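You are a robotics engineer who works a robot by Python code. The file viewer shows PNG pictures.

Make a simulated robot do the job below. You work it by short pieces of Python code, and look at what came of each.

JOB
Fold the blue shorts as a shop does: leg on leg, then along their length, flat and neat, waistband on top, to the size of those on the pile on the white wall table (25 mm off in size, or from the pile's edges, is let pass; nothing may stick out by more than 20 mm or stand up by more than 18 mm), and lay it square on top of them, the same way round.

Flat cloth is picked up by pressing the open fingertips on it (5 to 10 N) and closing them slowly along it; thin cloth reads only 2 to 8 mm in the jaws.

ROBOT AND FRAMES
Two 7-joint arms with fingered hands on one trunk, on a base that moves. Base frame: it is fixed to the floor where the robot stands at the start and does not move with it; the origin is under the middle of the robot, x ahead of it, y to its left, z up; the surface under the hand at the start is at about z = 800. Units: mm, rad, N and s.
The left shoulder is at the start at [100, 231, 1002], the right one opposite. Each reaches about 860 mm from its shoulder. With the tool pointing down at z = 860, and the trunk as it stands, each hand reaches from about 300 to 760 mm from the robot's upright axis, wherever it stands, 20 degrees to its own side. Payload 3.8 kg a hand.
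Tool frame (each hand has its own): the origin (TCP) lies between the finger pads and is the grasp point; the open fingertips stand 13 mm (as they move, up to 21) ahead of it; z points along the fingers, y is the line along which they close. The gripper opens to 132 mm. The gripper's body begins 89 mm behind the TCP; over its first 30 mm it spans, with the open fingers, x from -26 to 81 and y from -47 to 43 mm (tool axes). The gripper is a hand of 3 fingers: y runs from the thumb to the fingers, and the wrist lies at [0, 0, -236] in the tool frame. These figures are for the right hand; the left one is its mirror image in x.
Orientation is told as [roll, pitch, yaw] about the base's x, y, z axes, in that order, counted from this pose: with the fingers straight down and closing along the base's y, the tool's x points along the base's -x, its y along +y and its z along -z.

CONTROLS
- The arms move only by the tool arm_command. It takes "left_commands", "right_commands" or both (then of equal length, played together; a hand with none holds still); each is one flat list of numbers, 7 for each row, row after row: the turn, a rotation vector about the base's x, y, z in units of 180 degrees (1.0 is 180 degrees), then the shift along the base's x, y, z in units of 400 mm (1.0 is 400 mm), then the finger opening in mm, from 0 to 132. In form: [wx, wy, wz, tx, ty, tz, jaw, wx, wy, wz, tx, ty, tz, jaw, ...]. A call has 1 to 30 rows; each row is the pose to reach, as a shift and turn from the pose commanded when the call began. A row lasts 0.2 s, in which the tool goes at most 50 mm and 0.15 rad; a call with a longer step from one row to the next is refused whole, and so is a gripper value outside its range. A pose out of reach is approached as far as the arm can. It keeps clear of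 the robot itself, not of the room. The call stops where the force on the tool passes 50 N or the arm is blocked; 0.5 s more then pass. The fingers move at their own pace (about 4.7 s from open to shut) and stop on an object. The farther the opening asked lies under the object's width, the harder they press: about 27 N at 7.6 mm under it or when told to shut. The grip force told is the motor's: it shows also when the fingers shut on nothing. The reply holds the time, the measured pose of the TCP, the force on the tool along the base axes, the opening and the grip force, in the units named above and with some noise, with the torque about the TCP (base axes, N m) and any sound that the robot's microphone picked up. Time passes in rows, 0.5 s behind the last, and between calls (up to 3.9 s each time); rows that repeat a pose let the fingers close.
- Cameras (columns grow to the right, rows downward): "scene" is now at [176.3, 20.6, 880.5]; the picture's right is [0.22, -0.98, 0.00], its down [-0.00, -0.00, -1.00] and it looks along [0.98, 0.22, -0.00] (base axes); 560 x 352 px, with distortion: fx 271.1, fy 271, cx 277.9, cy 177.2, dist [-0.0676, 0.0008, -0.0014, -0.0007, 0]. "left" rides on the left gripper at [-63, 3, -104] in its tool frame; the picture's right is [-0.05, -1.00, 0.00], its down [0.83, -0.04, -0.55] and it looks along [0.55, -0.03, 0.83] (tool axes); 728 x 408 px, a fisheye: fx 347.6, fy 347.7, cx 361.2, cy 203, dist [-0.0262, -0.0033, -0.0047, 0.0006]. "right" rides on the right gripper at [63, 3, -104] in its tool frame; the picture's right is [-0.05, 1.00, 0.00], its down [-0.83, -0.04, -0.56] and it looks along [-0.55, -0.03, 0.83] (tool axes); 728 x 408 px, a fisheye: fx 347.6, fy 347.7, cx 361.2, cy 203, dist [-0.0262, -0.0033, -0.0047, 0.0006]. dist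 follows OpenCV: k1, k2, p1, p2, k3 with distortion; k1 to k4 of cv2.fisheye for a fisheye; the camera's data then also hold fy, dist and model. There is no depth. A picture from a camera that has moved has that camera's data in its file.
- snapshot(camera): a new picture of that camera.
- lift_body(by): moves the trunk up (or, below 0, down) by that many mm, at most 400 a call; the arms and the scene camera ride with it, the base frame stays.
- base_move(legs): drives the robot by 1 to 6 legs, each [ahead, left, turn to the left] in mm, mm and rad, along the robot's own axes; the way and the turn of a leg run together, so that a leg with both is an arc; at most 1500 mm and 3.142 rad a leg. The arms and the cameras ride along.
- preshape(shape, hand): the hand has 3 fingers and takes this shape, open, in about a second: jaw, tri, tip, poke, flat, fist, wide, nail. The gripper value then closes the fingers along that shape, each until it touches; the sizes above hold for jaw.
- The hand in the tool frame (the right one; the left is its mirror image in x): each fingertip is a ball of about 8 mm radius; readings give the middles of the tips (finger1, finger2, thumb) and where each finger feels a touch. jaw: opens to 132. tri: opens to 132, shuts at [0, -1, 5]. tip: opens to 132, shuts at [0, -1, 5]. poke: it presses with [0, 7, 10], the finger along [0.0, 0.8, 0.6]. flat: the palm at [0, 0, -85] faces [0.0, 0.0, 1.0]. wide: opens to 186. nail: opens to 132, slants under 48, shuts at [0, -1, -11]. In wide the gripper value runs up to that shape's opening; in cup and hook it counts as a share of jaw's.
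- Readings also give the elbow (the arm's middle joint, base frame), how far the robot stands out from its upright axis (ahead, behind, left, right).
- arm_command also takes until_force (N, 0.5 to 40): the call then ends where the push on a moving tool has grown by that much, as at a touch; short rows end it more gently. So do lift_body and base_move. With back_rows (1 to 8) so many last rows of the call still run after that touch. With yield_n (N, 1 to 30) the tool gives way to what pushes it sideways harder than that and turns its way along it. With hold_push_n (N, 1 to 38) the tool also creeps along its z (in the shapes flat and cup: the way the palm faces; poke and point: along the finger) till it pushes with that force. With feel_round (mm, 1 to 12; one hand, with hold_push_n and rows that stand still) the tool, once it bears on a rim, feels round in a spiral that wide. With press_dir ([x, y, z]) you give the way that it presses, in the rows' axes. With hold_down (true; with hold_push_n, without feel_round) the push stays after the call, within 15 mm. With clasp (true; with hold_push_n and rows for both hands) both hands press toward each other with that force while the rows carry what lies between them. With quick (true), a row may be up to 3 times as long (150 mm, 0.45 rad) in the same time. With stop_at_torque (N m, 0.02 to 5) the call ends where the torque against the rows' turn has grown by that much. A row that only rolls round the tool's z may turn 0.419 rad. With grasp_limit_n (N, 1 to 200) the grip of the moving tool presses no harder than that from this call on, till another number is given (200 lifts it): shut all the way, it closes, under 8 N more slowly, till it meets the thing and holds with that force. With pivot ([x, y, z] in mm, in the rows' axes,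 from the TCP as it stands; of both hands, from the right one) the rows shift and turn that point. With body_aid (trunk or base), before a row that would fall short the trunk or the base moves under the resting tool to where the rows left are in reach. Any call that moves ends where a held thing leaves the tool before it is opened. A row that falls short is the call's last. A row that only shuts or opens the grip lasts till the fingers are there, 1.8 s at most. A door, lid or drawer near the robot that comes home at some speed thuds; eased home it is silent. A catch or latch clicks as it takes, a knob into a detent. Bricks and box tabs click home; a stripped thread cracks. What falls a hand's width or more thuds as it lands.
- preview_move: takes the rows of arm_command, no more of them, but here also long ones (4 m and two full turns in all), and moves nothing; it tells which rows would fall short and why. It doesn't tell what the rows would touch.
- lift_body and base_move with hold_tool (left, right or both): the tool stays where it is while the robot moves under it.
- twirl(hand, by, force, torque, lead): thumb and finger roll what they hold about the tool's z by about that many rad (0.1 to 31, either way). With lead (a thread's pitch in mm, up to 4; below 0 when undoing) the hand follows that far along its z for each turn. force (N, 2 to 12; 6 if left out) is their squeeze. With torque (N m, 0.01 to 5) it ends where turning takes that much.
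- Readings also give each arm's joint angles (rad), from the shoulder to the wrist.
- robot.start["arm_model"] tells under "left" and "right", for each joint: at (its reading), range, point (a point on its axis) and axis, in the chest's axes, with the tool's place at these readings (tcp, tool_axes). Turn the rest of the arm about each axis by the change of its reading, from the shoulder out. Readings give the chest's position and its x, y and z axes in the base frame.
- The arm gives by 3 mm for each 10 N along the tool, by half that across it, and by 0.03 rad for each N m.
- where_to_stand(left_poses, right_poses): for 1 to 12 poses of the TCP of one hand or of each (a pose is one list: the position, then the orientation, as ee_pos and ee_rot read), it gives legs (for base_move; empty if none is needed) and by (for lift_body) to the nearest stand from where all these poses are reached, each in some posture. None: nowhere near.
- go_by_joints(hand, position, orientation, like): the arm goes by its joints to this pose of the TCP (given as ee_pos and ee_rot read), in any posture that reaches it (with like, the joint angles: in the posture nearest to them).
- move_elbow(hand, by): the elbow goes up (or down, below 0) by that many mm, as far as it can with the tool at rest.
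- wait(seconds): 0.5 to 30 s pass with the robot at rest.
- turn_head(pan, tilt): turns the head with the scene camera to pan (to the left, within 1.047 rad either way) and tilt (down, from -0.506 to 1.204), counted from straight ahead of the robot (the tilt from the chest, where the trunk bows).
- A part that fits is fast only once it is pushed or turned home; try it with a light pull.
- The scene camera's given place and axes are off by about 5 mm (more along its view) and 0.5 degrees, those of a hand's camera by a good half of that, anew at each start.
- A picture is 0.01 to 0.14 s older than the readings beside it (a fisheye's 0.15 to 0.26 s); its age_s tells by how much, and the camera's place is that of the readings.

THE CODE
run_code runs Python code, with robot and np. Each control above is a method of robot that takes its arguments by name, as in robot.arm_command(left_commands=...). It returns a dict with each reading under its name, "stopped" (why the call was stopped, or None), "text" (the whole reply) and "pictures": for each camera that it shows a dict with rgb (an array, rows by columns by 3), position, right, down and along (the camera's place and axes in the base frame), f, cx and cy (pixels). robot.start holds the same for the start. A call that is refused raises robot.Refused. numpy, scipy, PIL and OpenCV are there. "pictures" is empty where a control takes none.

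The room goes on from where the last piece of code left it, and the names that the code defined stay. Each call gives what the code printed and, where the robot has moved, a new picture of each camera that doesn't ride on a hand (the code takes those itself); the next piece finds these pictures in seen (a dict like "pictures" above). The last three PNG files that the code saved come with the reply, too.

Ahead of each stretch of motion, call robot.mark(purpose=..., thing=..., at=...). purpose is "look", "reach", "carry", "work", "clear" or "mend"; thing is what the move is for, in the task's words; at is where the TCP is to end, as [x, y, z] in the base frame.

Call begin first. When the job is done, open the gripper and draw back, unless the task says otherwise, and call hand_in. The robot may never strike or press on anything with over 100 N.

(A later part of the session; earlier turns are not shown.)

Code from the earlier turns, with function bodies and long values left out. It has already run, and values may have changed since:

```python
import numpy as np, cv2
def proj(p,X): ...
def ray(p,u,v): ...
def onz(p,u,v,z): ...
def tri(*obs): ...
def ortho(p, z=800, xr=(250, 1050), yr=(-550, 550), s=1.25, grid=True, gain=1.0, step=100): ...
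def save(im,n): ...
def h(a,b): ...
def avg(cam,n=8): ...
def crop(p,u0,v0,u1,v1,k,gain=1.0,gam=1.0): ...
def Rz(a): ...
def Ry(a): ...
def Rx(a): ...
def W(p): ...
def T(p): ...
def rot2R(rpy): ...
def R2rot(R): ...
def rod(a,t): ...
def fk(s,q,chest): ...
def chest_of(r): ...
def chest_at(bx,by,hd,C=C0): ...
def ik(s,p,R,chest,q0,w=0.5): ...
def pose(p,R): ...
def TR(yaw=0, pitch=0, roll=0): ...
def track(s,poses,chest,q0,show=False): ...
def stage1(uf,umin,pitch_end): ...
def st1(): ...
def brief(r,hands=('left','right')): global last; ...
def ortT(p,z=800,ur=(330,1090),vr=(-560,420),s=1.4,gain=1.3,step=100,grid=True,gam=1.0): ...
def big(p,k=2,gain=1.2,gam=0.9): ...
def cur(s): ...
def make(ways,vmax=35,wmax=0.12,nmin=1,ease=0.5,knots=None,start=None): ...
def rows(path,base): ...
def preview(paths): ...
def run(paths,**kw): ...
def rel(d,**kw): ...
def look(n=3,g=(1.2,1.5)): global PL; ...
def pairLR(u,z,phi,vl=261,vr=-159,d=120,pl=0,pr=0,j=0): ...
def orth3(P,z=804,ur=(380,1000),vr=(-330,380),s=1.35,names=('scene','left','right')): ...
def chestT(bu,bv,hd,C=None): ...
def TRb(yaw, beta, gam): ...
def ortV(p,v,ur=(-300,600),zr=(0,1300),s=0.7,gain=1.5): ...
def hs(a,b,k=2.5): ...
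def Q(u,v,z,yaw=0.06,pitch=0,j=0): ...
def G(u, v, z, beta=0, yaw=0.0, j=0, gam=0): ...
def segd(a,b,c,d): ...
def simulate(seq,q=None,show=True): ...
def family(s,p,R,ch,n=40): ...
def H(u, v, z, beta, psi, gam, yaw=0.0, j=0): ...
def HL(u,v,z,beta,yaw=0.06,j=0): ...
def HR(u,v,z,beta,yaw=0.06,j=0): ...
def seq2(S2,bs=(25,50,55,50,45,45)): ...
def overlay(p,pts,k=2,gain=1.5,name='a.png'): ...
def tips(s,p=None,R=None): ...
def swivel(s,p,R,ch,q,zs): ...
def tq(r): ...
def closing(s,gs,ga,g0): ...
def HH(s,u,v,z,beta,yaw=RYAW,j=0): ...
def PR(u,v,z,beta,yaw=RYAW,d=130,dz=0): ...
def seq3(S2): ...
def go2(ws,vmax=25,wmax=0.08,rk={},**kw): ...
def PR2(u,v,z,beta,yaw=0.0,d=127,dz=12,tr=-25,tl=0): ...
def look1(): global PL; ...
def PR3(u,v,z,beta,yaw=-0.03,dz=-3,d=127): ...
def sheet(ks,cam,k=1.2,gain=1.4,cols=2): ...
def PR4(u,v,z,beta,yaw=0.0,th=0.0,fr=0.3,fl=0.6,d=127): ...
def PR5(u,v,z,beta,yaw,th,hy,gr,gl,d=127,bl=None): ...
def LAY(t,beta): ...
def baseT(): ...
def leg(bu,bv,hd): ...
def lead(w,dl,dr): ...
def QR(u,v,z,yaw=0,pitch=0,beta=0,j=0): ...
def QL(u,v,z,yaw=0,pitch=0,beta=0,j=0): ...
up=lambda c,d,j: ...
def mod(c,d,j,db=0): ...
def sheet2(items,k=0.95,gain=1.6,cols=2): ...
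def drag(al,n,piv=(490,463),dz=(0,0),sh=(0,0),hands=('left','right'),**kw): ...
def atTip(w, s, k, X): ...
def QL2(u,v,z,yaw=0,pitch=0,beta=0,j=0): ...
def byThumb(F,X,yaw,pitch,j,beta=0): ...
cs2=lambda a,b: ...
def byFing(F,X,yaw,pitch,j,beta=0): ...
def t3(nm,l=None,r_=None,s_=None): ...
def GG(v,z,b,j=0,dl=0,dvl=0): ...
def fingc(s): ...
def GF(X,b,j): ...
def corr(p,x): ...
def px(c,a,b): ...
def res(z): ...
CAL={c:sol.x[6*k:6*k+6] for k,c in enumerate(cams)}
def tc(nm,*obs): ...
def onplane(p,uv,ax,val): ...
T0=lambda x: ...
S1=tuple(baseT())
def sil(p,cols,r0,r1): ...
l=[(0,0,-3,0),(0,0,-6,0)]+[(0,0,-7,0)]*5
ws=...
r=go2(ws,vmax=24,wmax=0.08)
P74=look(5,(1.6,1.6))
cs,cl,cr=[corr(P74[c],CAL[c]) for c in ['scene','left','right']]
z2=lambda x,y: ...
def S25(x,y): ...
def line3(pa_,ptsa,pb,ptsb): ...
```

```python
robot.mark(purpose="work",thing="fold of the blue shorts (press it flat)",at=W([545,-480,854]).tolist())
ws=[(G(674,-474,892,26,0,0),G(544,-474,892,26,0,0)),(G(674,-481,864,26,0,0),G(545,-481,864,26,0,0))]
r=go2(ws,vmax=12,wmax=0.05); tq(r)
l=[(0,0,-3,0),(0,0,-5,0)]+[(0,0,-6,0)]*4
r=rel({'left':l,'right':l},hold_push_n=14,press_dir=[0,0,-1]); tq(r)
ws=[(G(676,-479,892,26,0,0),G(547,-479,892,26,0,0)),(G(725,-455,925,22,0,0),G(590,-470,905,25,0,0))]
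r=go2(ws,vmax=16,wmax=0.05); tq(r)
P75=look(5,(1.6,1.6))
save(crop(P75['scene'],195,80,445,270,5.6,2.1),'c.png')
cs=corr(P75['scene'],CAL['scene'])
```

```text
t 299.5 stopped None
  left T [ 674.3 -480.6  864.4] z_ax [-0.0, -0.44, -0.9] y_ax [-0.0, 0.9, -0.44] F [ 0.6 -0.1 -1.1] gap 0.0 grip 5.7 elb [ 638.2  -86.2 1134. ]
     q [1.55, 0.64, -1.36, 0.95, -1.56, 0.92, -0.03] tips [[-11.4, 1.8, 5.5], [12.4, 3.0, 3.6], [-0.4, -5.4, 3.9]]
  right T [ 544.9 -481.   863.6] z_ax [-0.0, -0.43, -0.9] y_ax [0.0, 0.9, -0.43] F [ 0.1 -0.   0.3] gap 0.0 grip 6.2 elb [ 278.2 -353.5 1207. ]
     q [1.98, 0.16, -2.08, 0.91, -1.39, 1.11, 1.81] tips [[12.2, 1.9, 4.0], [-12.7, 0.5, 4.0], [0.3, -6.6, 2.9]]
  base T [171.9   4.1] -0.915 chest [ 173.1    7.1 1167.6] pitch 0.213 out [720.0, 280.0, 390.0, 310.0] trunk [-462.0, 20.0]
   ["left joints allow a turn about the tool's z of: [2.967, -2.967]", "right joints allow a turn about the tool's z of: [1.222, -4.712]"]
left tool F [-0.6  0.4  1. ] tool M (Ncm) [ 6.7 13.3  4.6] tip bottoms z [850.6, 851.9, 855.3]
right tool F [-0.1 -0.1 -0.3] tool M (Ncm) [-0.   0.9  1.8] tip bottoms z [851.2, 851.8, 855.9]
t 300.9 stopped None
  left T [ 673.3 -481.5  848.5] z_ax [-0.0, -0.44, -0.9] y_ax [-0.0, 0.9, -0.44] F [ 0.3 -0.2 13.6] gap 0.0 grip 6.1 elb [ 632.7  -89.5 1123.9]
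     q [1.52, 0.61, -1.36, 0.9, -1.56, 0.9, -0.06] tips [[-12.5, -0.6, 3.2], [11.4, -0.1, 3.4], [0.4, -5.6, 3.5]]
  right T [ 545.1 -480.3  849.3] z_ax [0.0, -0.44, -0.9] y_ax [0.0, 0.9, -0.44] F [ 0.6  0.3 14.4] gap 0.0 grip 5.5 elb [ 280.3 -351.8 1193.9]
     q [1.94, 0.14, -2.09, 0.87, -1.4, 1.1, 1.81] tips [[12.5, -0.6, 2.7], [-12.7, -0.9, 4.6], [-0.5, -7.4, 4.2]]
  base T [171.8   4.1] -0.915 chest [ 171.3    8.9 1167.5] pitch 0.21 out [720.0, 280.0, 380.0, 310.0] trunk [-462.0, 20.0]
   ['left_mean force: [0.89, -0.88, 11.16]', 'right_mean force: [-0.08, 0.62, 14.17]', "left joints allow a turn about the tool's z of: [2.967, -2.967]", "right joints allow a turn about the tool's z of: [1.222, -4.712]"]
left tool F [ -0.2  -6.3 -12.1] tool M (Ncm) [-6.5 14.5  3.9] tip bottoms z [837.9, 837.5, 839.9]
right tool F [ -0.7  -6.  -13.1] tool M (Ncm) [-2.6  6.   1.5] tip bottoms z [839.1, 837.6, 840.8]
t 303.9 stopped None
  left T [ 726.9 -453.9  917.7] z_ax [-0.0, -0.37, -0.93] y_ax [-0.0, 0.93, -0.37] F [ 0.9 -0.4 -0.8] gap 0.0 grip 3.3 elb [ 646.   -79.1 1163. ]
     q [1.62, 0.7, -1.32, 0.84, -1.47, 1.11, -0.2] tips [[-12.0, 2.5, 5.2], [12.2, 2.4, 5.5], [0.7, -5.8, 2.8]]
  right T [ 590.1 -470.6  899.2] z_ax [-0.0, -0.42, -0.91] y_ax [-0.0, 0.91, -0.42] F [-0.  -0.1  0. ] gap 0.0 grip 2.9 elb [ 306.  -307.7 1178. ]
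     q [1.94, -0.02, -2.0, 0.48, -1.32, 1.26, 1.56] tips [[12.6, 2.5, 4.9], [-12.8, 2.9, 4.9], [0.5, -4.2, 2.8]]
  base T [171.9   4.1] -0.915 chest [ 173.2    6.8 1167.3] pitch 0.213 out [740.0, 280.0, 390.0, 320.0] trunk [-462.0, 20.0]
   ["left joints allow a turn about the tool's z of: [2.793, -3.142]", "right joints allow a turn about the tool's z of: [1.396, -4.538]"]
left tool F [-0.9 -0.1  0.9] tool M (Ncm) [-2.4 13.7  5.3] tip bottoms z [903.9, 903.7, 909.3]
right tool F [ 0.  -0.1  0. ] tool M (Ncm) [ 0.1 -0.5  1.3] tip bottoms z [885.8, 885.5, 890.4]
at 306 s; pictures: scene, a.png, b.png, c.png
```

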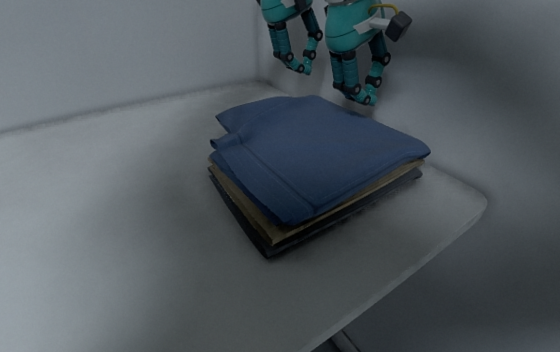

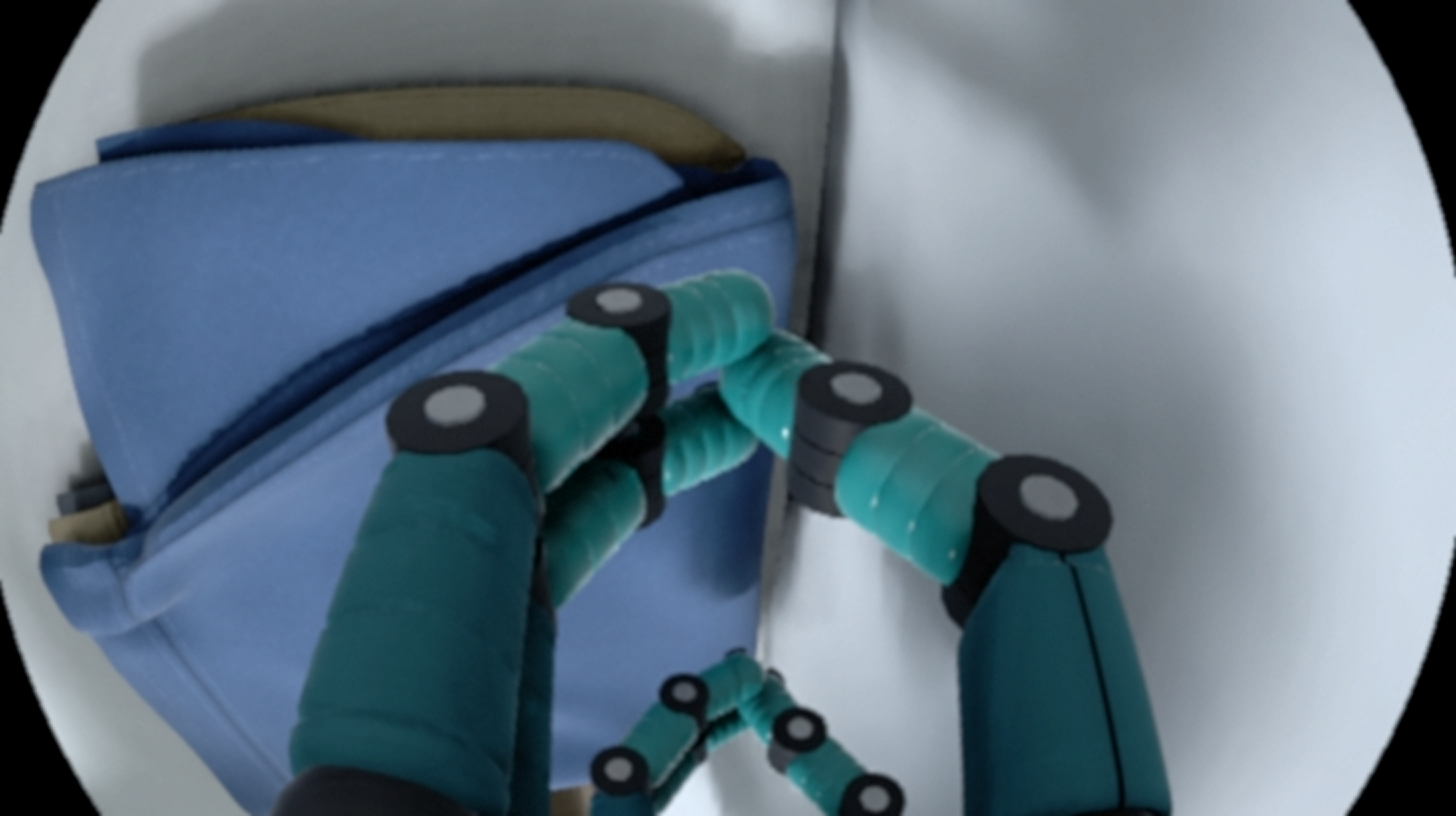

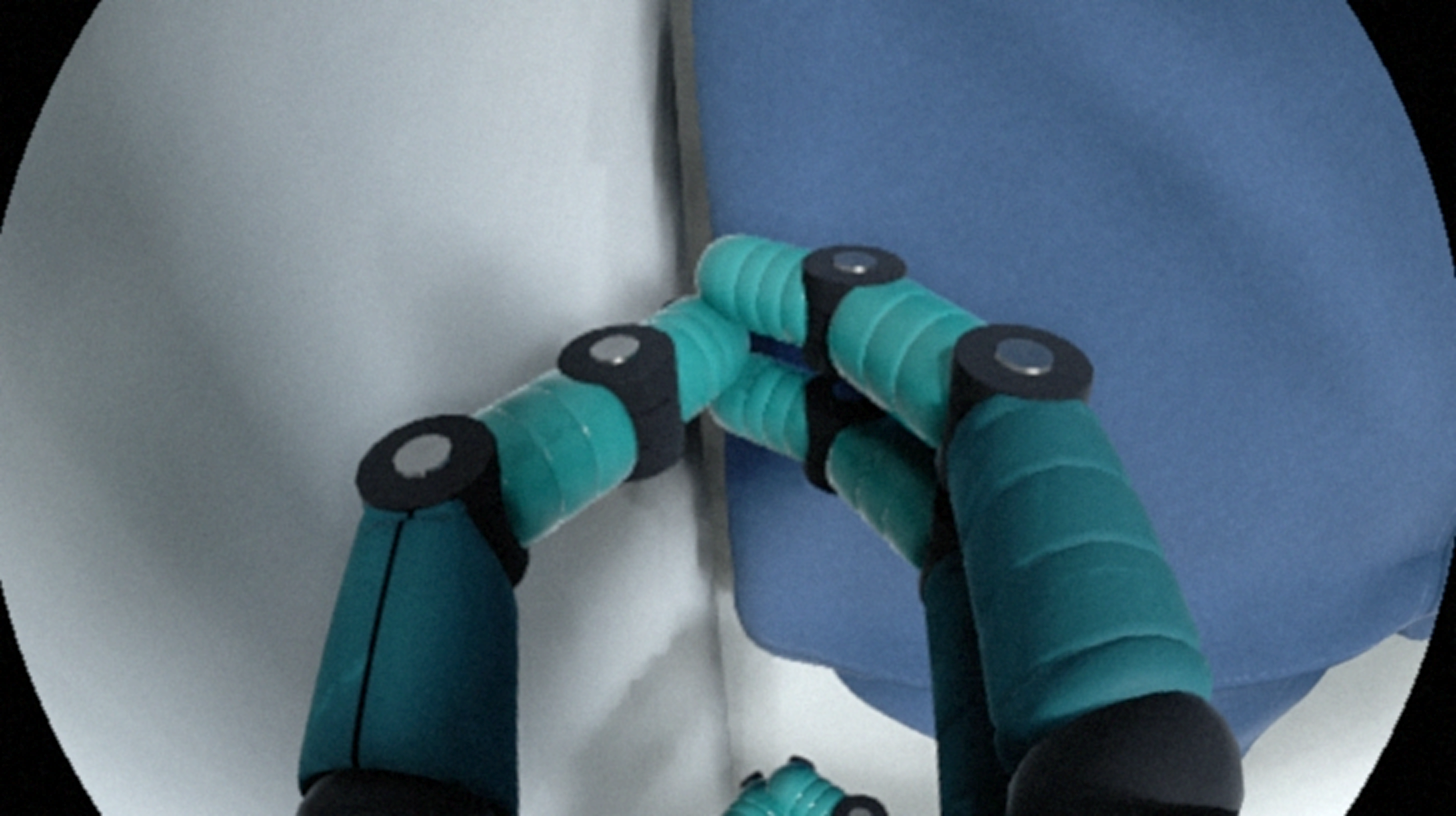

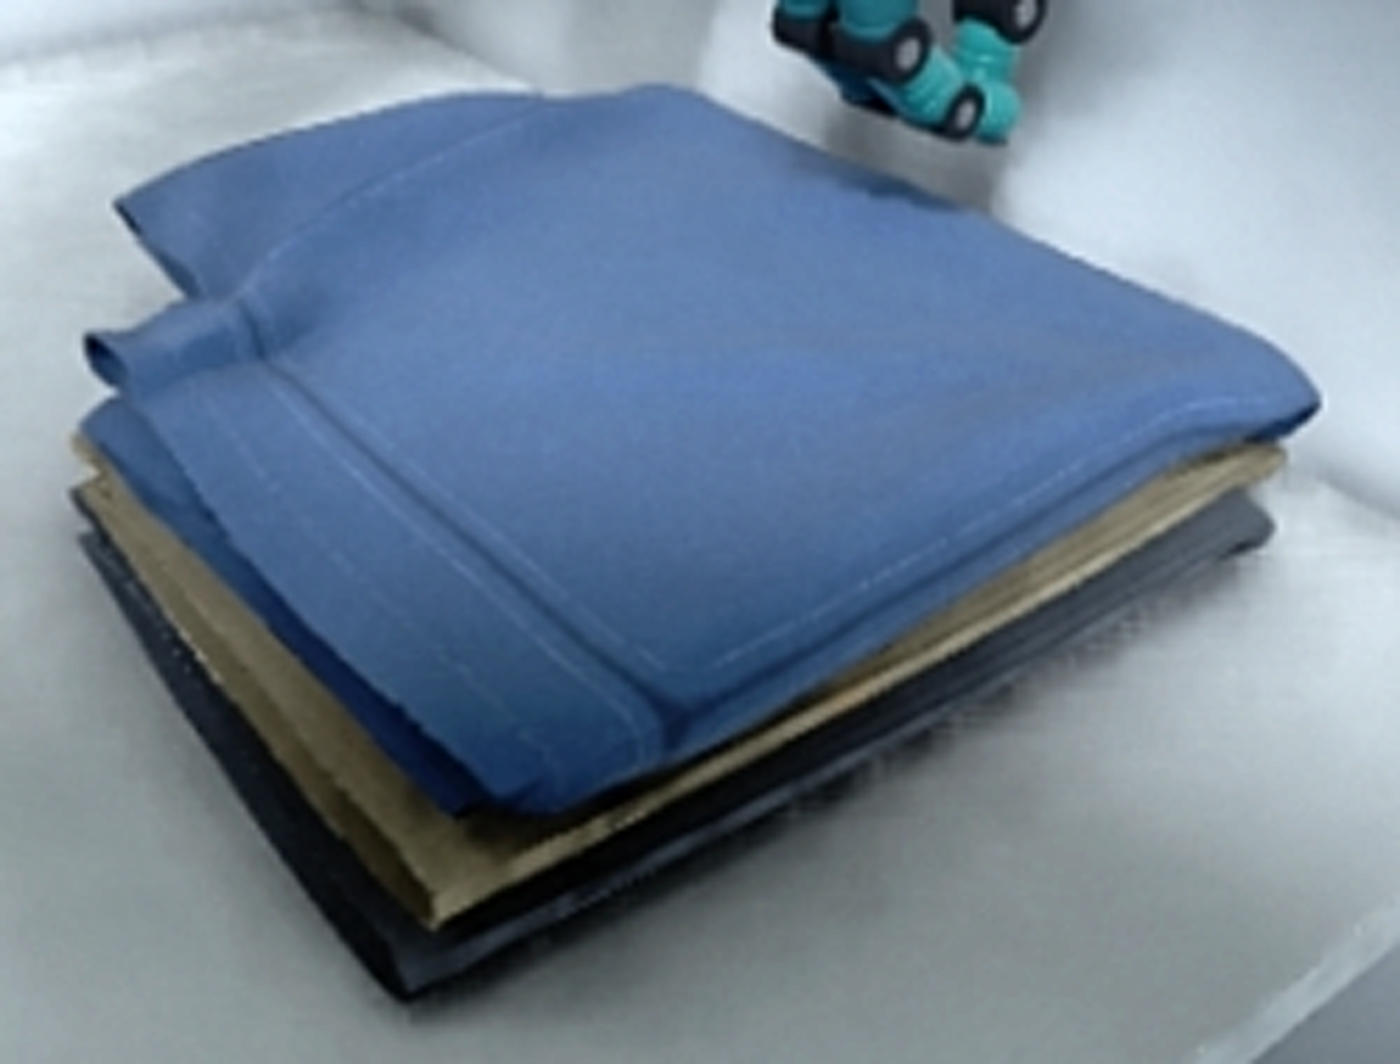

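```python
cs,cl,cr=[corr(P75[c],CAL[c]) for c in ['scene','left','right']]
for v in (-482,-487):
    print(v,[onplane(cs,z2(*q),1,v).round().astype(int)[[0,2]].tolist() for q in [(660,84),(720,105),(800,143),(880,175),(970,208),(1060,247),(1150,287),(1240,328),(1290,360)]])
for z in (848,855): print(z,[T(onz(cr,*h(*q),z)).round().tolist() for q in [(693,10),(708,200),(728,480),(737,610)]],[T(onz(cl,*h(*q),z)).round().tolist() for q in [(790,185),(792,300),(760,600)]])
tc('top leg hem corner',(P75,'left',36,187),(P75,'right',1243,752),(P75,'scene',*S25(113,205)))
for nm,q,zs in [('top hem corner',(36,187),(836,842)),('bot hem corner',(98,140),(832,838)),('top hem inner',(128,505),(838,843))]:
    print(nm,[T(onz(cl,*h(*q),z)).round().tolist() for z in zs])
for nm,q in [('waist lower near',(455,815)),('waist lower mid',(270,625)),('waist lower far',(80,430))]:
    print(nm,[T(onz(cs,*z2(*q),z)).round().tolist() for z in (834,838)])
save(ortT(cl,842,(420,820),(-550,-150),2.2,1.7,50),'a.png')
```

```text
-482 [[735, 855], [702, 857], [661, 856], [624, 858], [588, 860], [554, 860], [524, 860], [495, 860], [480, 858]]
-487 [[741, 853], [707, 855], [666, 854], [629, 855], [592, 857], [558, 858], [526, 858], [498, 858], [482, 855]]
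848 [[531.0, -501.0, 848.0], [579.0, -501.0, 848.0], [666.0, -500.0, 848.0], [729.0, -500.0, 848.0]] [[741.0, -495.0, 848.0], [707.0, -499.0, 848.0], [579.0, -499.0, 848.0]]
855 [[531.0, -498.0, 855.0], [576.0, -497.0, 855.0], [660.0, -496.0, 855.0], [719.0, -496.0, 855.0]] [[743.0, -491.0, 855.0], [710.0, -495.0, 855.0], [588.0, -495.0, 855.0]]
top leg hem corner [ 771.  -281.5  835.1] [[-4.4, 7.4], [-6.3, 4.1], [-0.1, 2.7]]
top hem corner [[774.0, -287.0, 836.0], [775.0, -291.0, 842.0]]
bot hem corner [[779.0, -310.0, 832.0], [780.0, -313.0, 838.0]]
top hem inner [[671.0, -283.0, 838.0], [675.0, -286.0, 843.0]]
waist lower near [[481.0, -232.0, 834.0], [478.0, -230.0, 838.0]]
waist lower mid [[550.0, -229.0, 834.0], [545.0, -227.0, 838.0]]
waist lower far [[650.0, -224.0, 834.0], [643.0, -222.0, 838.0]]
at 306 s; pictures: a.png
```

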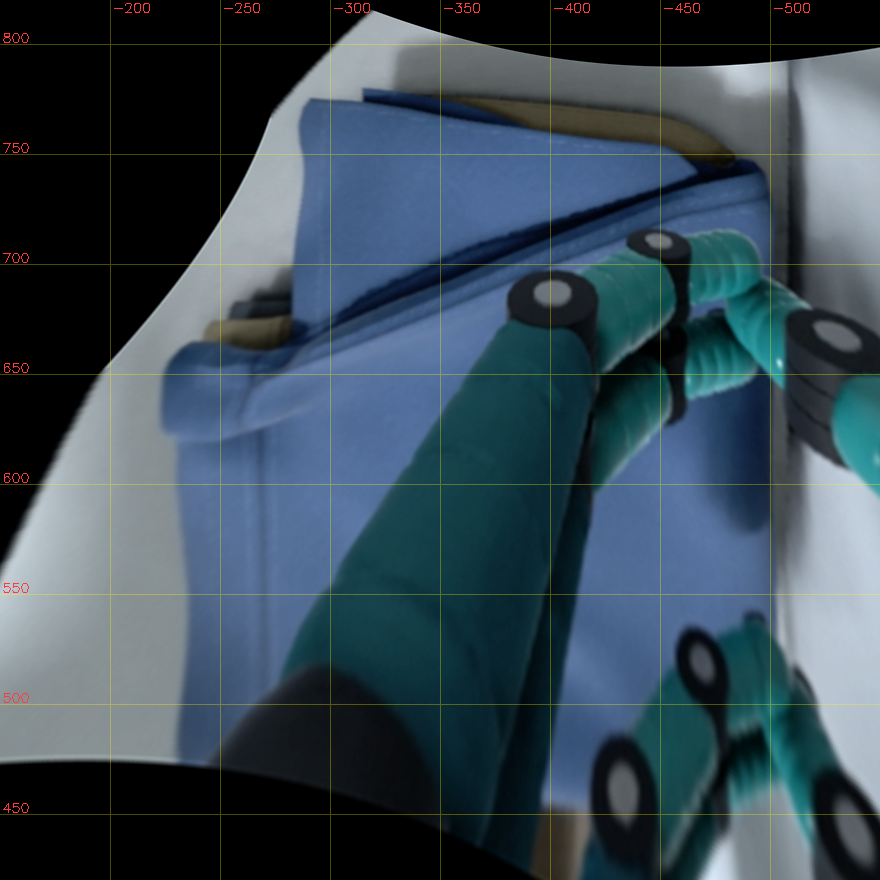

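```python
robot.mark(purpose="clear",thing="blue shorts on the pile",at=W([505,-170,1060]).tolist())
ws=[(G(722,-400,975,16,0,20),G(565,-405,965,17,0,20)),(G(715,-280,1040,8,0,60),G(525,-280,1040,8,0,60)),(G(710,-160,1065,2,0,100),G(505,-170,1065,2,0,100))]
print(simulate([(S1,)+w for w in ws]))
r=go2(ws,vmax=26,wmax=0.08,rk=dict(grasp_limit_n=200)); tq(r)
P76=look(5,(1.3,1.4))
save(crop(P76['scene'],195,80,445,270,5.6,2.1),'c.png')
```

```text
[171.93, 4.09, -0.92] [ 565. -405.  965.] err 0 0 L [1.7, 0.9, -1.3, 1.1, -1.5, 1.3, -0.1] R [2.2, 0.2, -1.9, 1.0, -1.2, 1.3, 1.8] elbR [ 276. -344. 1269.] elbL [ 672.  -40. 1204.] dd 156
[171.93, 4.09, -0.92] [ 525. -280. 1040.] err 0 0 L [1.8, 1.2, -1.3, 1.5, -1.4, 1.5, 0.0] R [2.3, 0.3, -1.7, 1.3, -1.1, 1.3, 2.0] elbR [ 248. -337. 1341.] elbL [ 698.   50. 1250.] dd 190
[171.93, 4.09, -0.92] [ 505. -170. 1065.] err 0 0 L [1.8, 1.5, -1.3, 1.8, -1.3, 1.6, 0.1] R [2.4, 0.3, -1.6, 1.5, -0.9, 1.3, 2.2] elbR [ 251. -308. 1363.] elbL [ 698.  145. 1270.] dd 205
{'e': np.float64(0.0010469123842900907), 'ev': np.float64(-344.73523866715755), 'q6': np.float64(1.3413149685976593), 'dd': np.float64(140.71933975957057)}
t 311.2 stopped None
  left T [ 709.6 -159.6 1065.5] z_ax [0.01, -0.03, -1.0] y_ax [0.0, 1.0, -0.03] F [ 0.6  0.  -0.8] gap 100.0 grip 0.1 elb [ 697.1  145.3 1270.1]
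     q [1.77, 1.49, -1.3, 1.79, -1.29, 1.61, 0.06] tips [[-12.1, 58.4, 6.0], [12.4, 57.8, 5.8], [0.2, -59.4, 4.0]]
  right T [ 504.6 -170.2 1064.6] z_ax [-0.0, -0.03, -1.0] y_ax [0.0, 1.0, -0.03] F [0.4 0.  0.3] gap 99.2 grip 0.0 elb [ 249.1 -304.4 1364. ]
     q [2.42, 0.28, -1.63, 1.44, -0.92, 1.32, 2.17] tips [[11.9, 58.3, 5.4], [-12.7, 57.9, 6.4], [0.2, -58.6, 4.0]]
  base T [171.9   4.1] -0.915 chest [ 173.     7.1 1167.7] pitch 0.212 out [520.0, 280.0, 580.0, 310.0] trunk [-462.0, 20.0]
   ["left joints allow a turn about the tool's z of: [2.967, -2.967]", "right joints allow a turn about the tool's z of: [1.396, -5.236]"]
left tool F [-0.6  0.   0.8] tool M (Ncm) [-1.1  9.   1.7] tip bottoms z [1049.7, 1049.7, 1055.5]
right tool F [-0.4  0.  -0.3] tool M (Ncm) [2.1 7.3 0.8] tip bottoms z [1049.3, 1048.3, 1054.5]
at 311 s; pictures: scene, a.png, b.png, c.png
```

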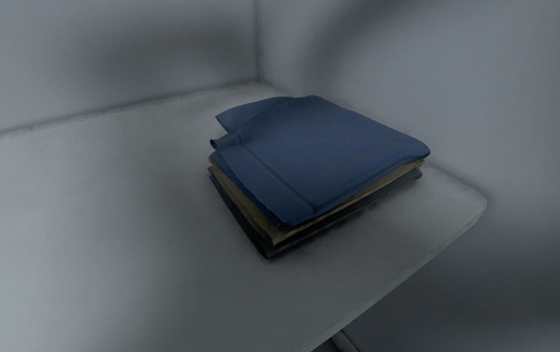

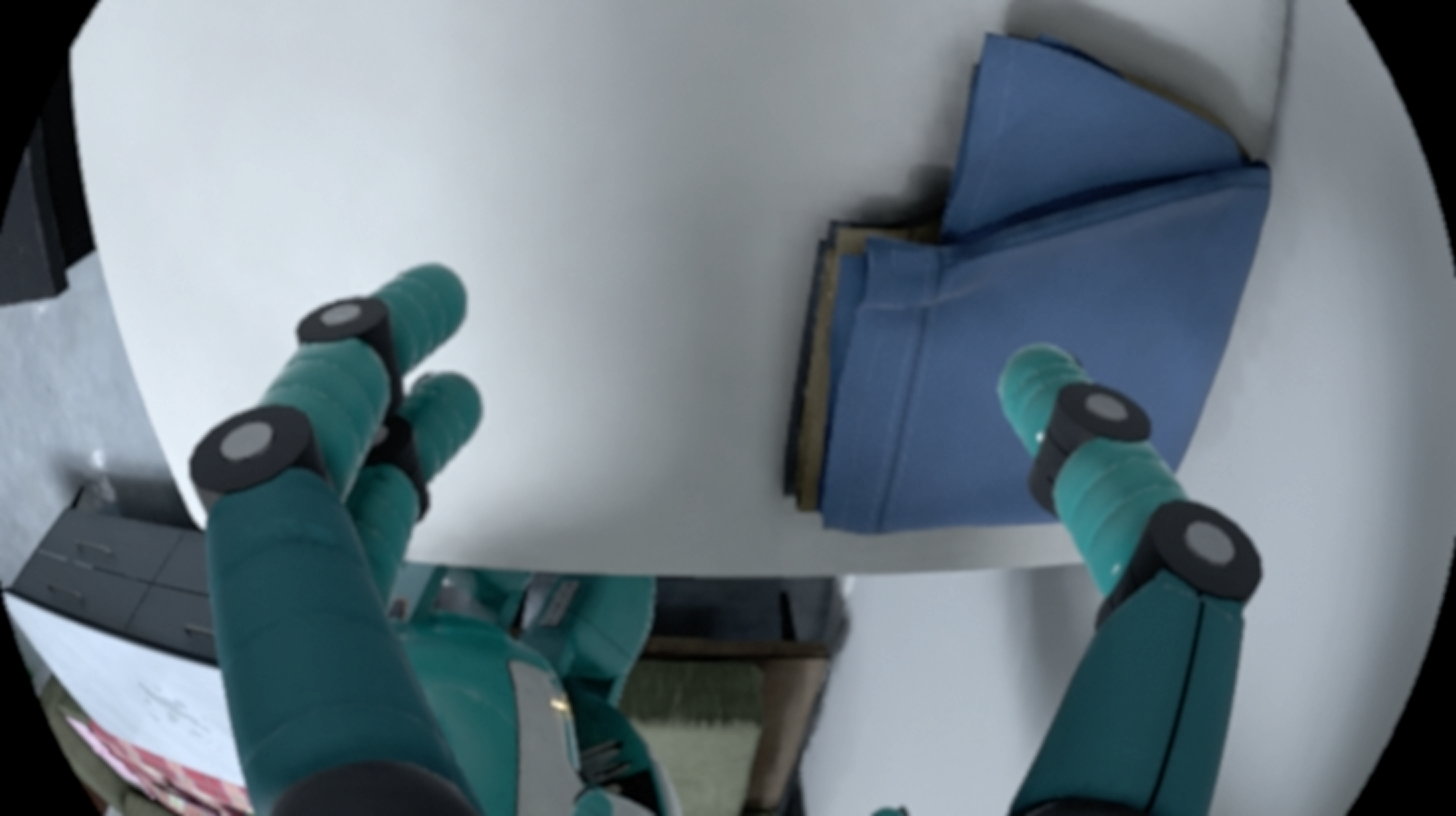

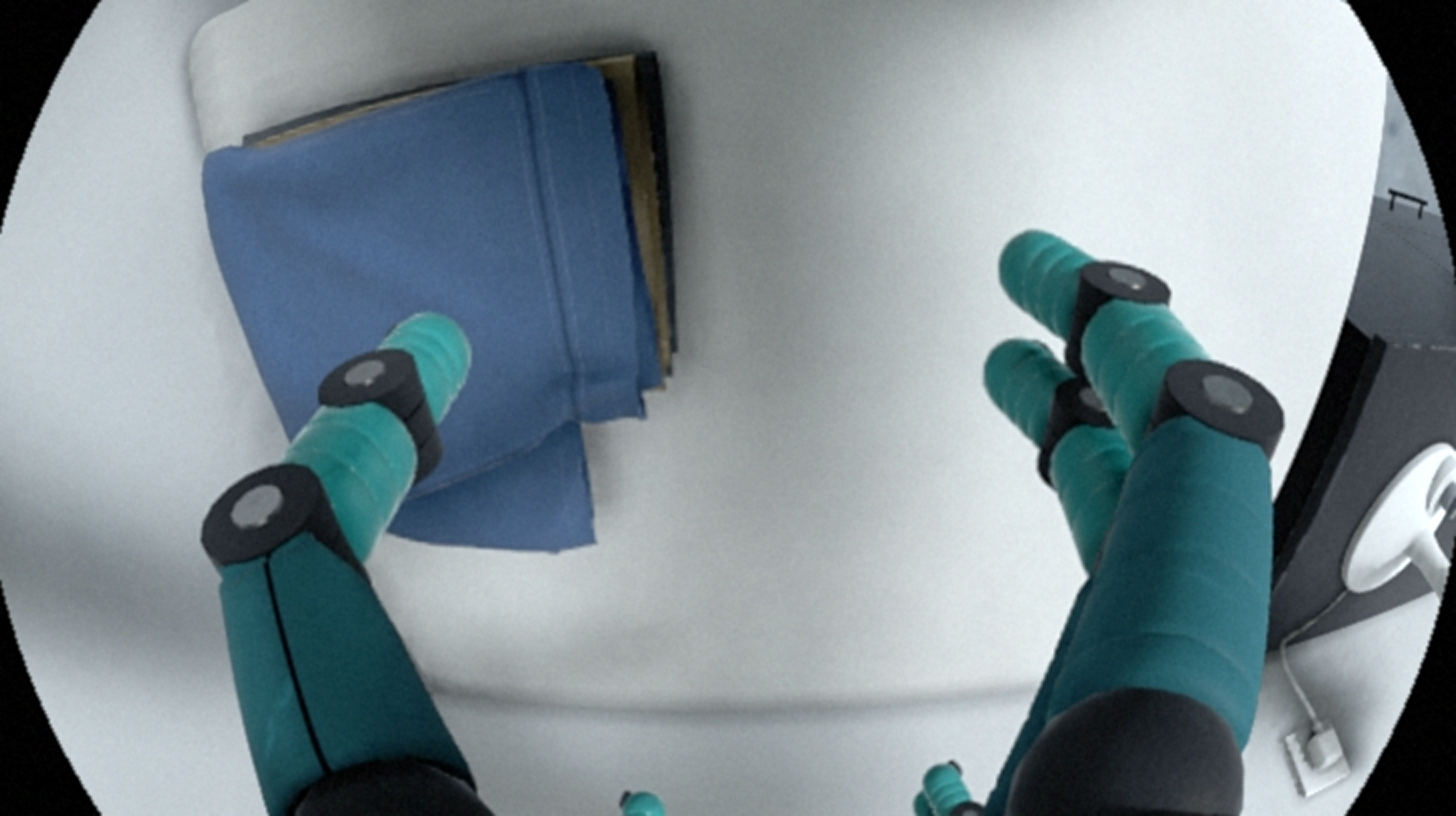

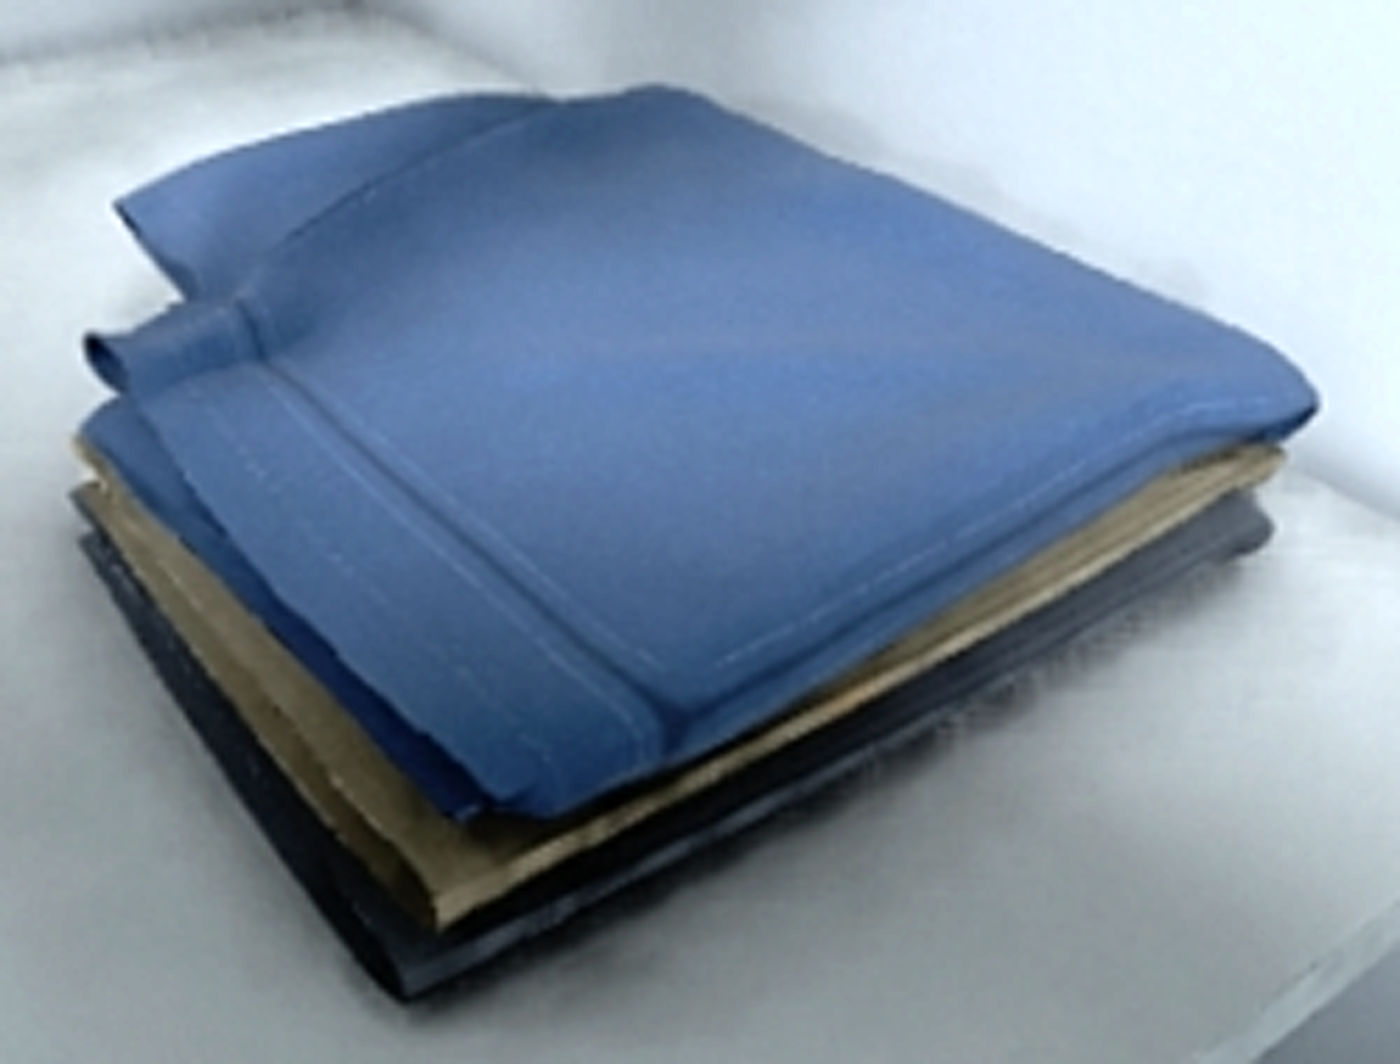

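```python
tc('top hem corner',(P76,'left',988,34),(P76,'right',596,543),(P76,'scene',*S25(113,205)))
tc('bottom hem corner',(P76,'left',1041,38),(P76,'right',556,553))
tc('waist far, upper',(P76,'left',868,239),(P76,'right',645,417),(P76,'scene',*S25(85,338)))
tc('waist far, lower',(P76,'left',840,255),(P76,'right',660,386),(P76,'scene',*S25(80,425)))
tc('waist near',(P76,'left',826,527),(P76,'right',598,70),(P76,'scene',*S25(490,808)))
tc('fold near',(P76,'right',207,155),(P76,'scene',*S25(1318,398)))
tc('fold far',(P76,'left',1269,170),(P75,'left',790,185),(P76,'scene',*S25(660,86)))
cl,cr=[corr(P76[c],CAL[c]) for c in ['left','right']]
out=[(469,-222),(662,-224),(662,-262),(678,-292),(759,-292),(759,-306),(778,-306),(765,-450),(745,-489),(476,-488)]
ims=[]
for c_,z in [(cl,843),(cr,843)]:
    im=ortT(c_,z,(420,820),(-550,-170),1.9,1.4,50).copy()
    cv2.polylines(im,[np.array([[(-170-v)*1.9,(820-u)*1.9] for u,v in out],np.int32)],True,(255,0,0),1); ims.append(im)
save(np.hstack(ims),'a.png')
```

```text
top hem corner [ 776.1 -285.5  839.3] [[-1.6, -0.6], [-0.2, -0.2], [0.6, -0.5]]
bottom hem corner [ 779.4 -313.2  846.7] [[0.2, 0.1], [0.2, -0.1]]
waist far, upper [ 665.9 -234.4  850.4] [[-0.1, 0.5], [0.1, 1.0], [0.3, 0.5]]
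waist far, lower [ 652.3 -225.2  835.3] [[0.5, -0.4], [0.7, -0.9], [0.1, -0.6]]
waist near [ 473.2 -236.6  841.8] [[-0.9, -0.4], [0.6, -0.0], [1.5, -0.9]]
fold near [ 469.4 -480.2  853. ] [[-0.2, -0.1], [-0.3, 0.1]]
fold far [ 743.2 -490.6  851.5] [[0.8, 0.3], [-3.9, -1.5], [0.6, -0.1]]
at 311 s; pictures: a.png
```

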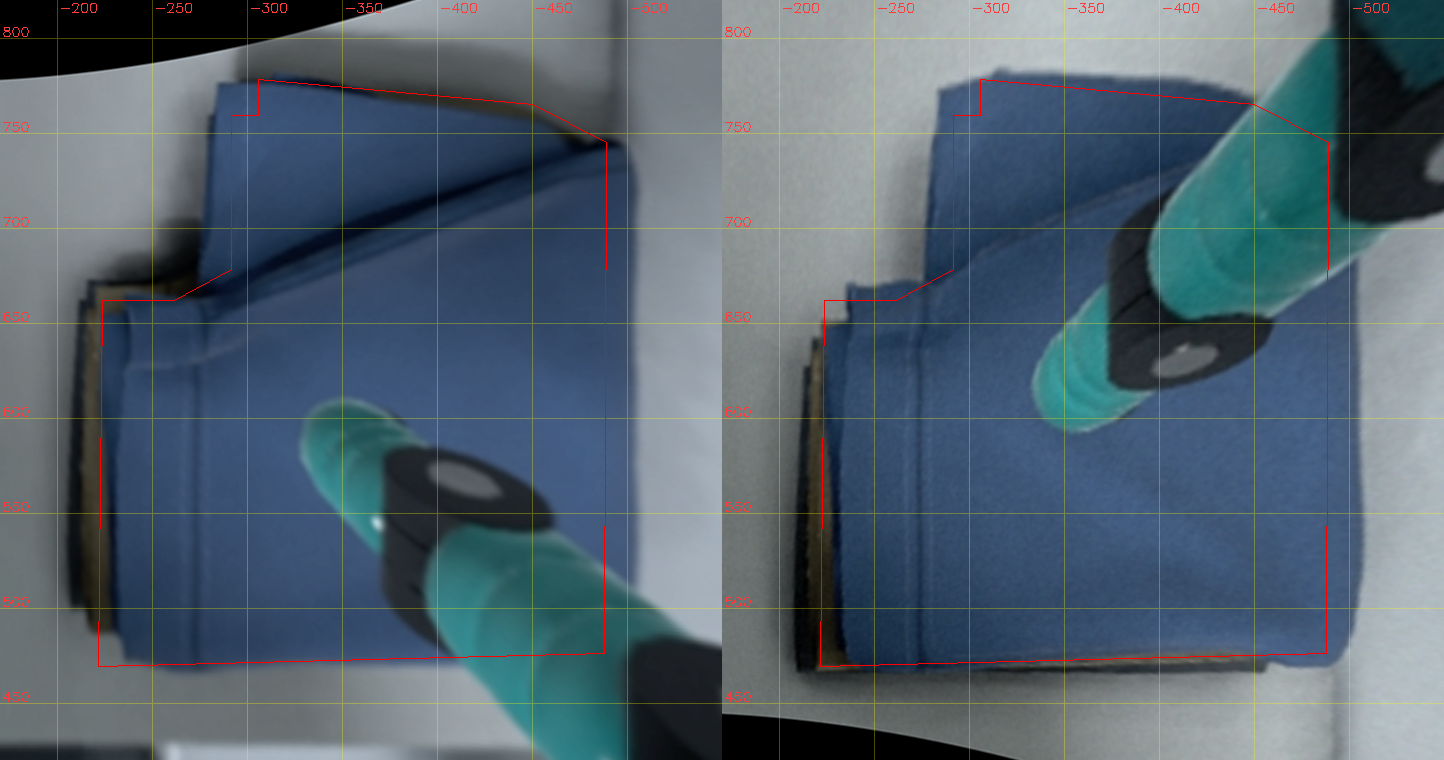

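Request:
hand_in()

```text
Handed in.
```

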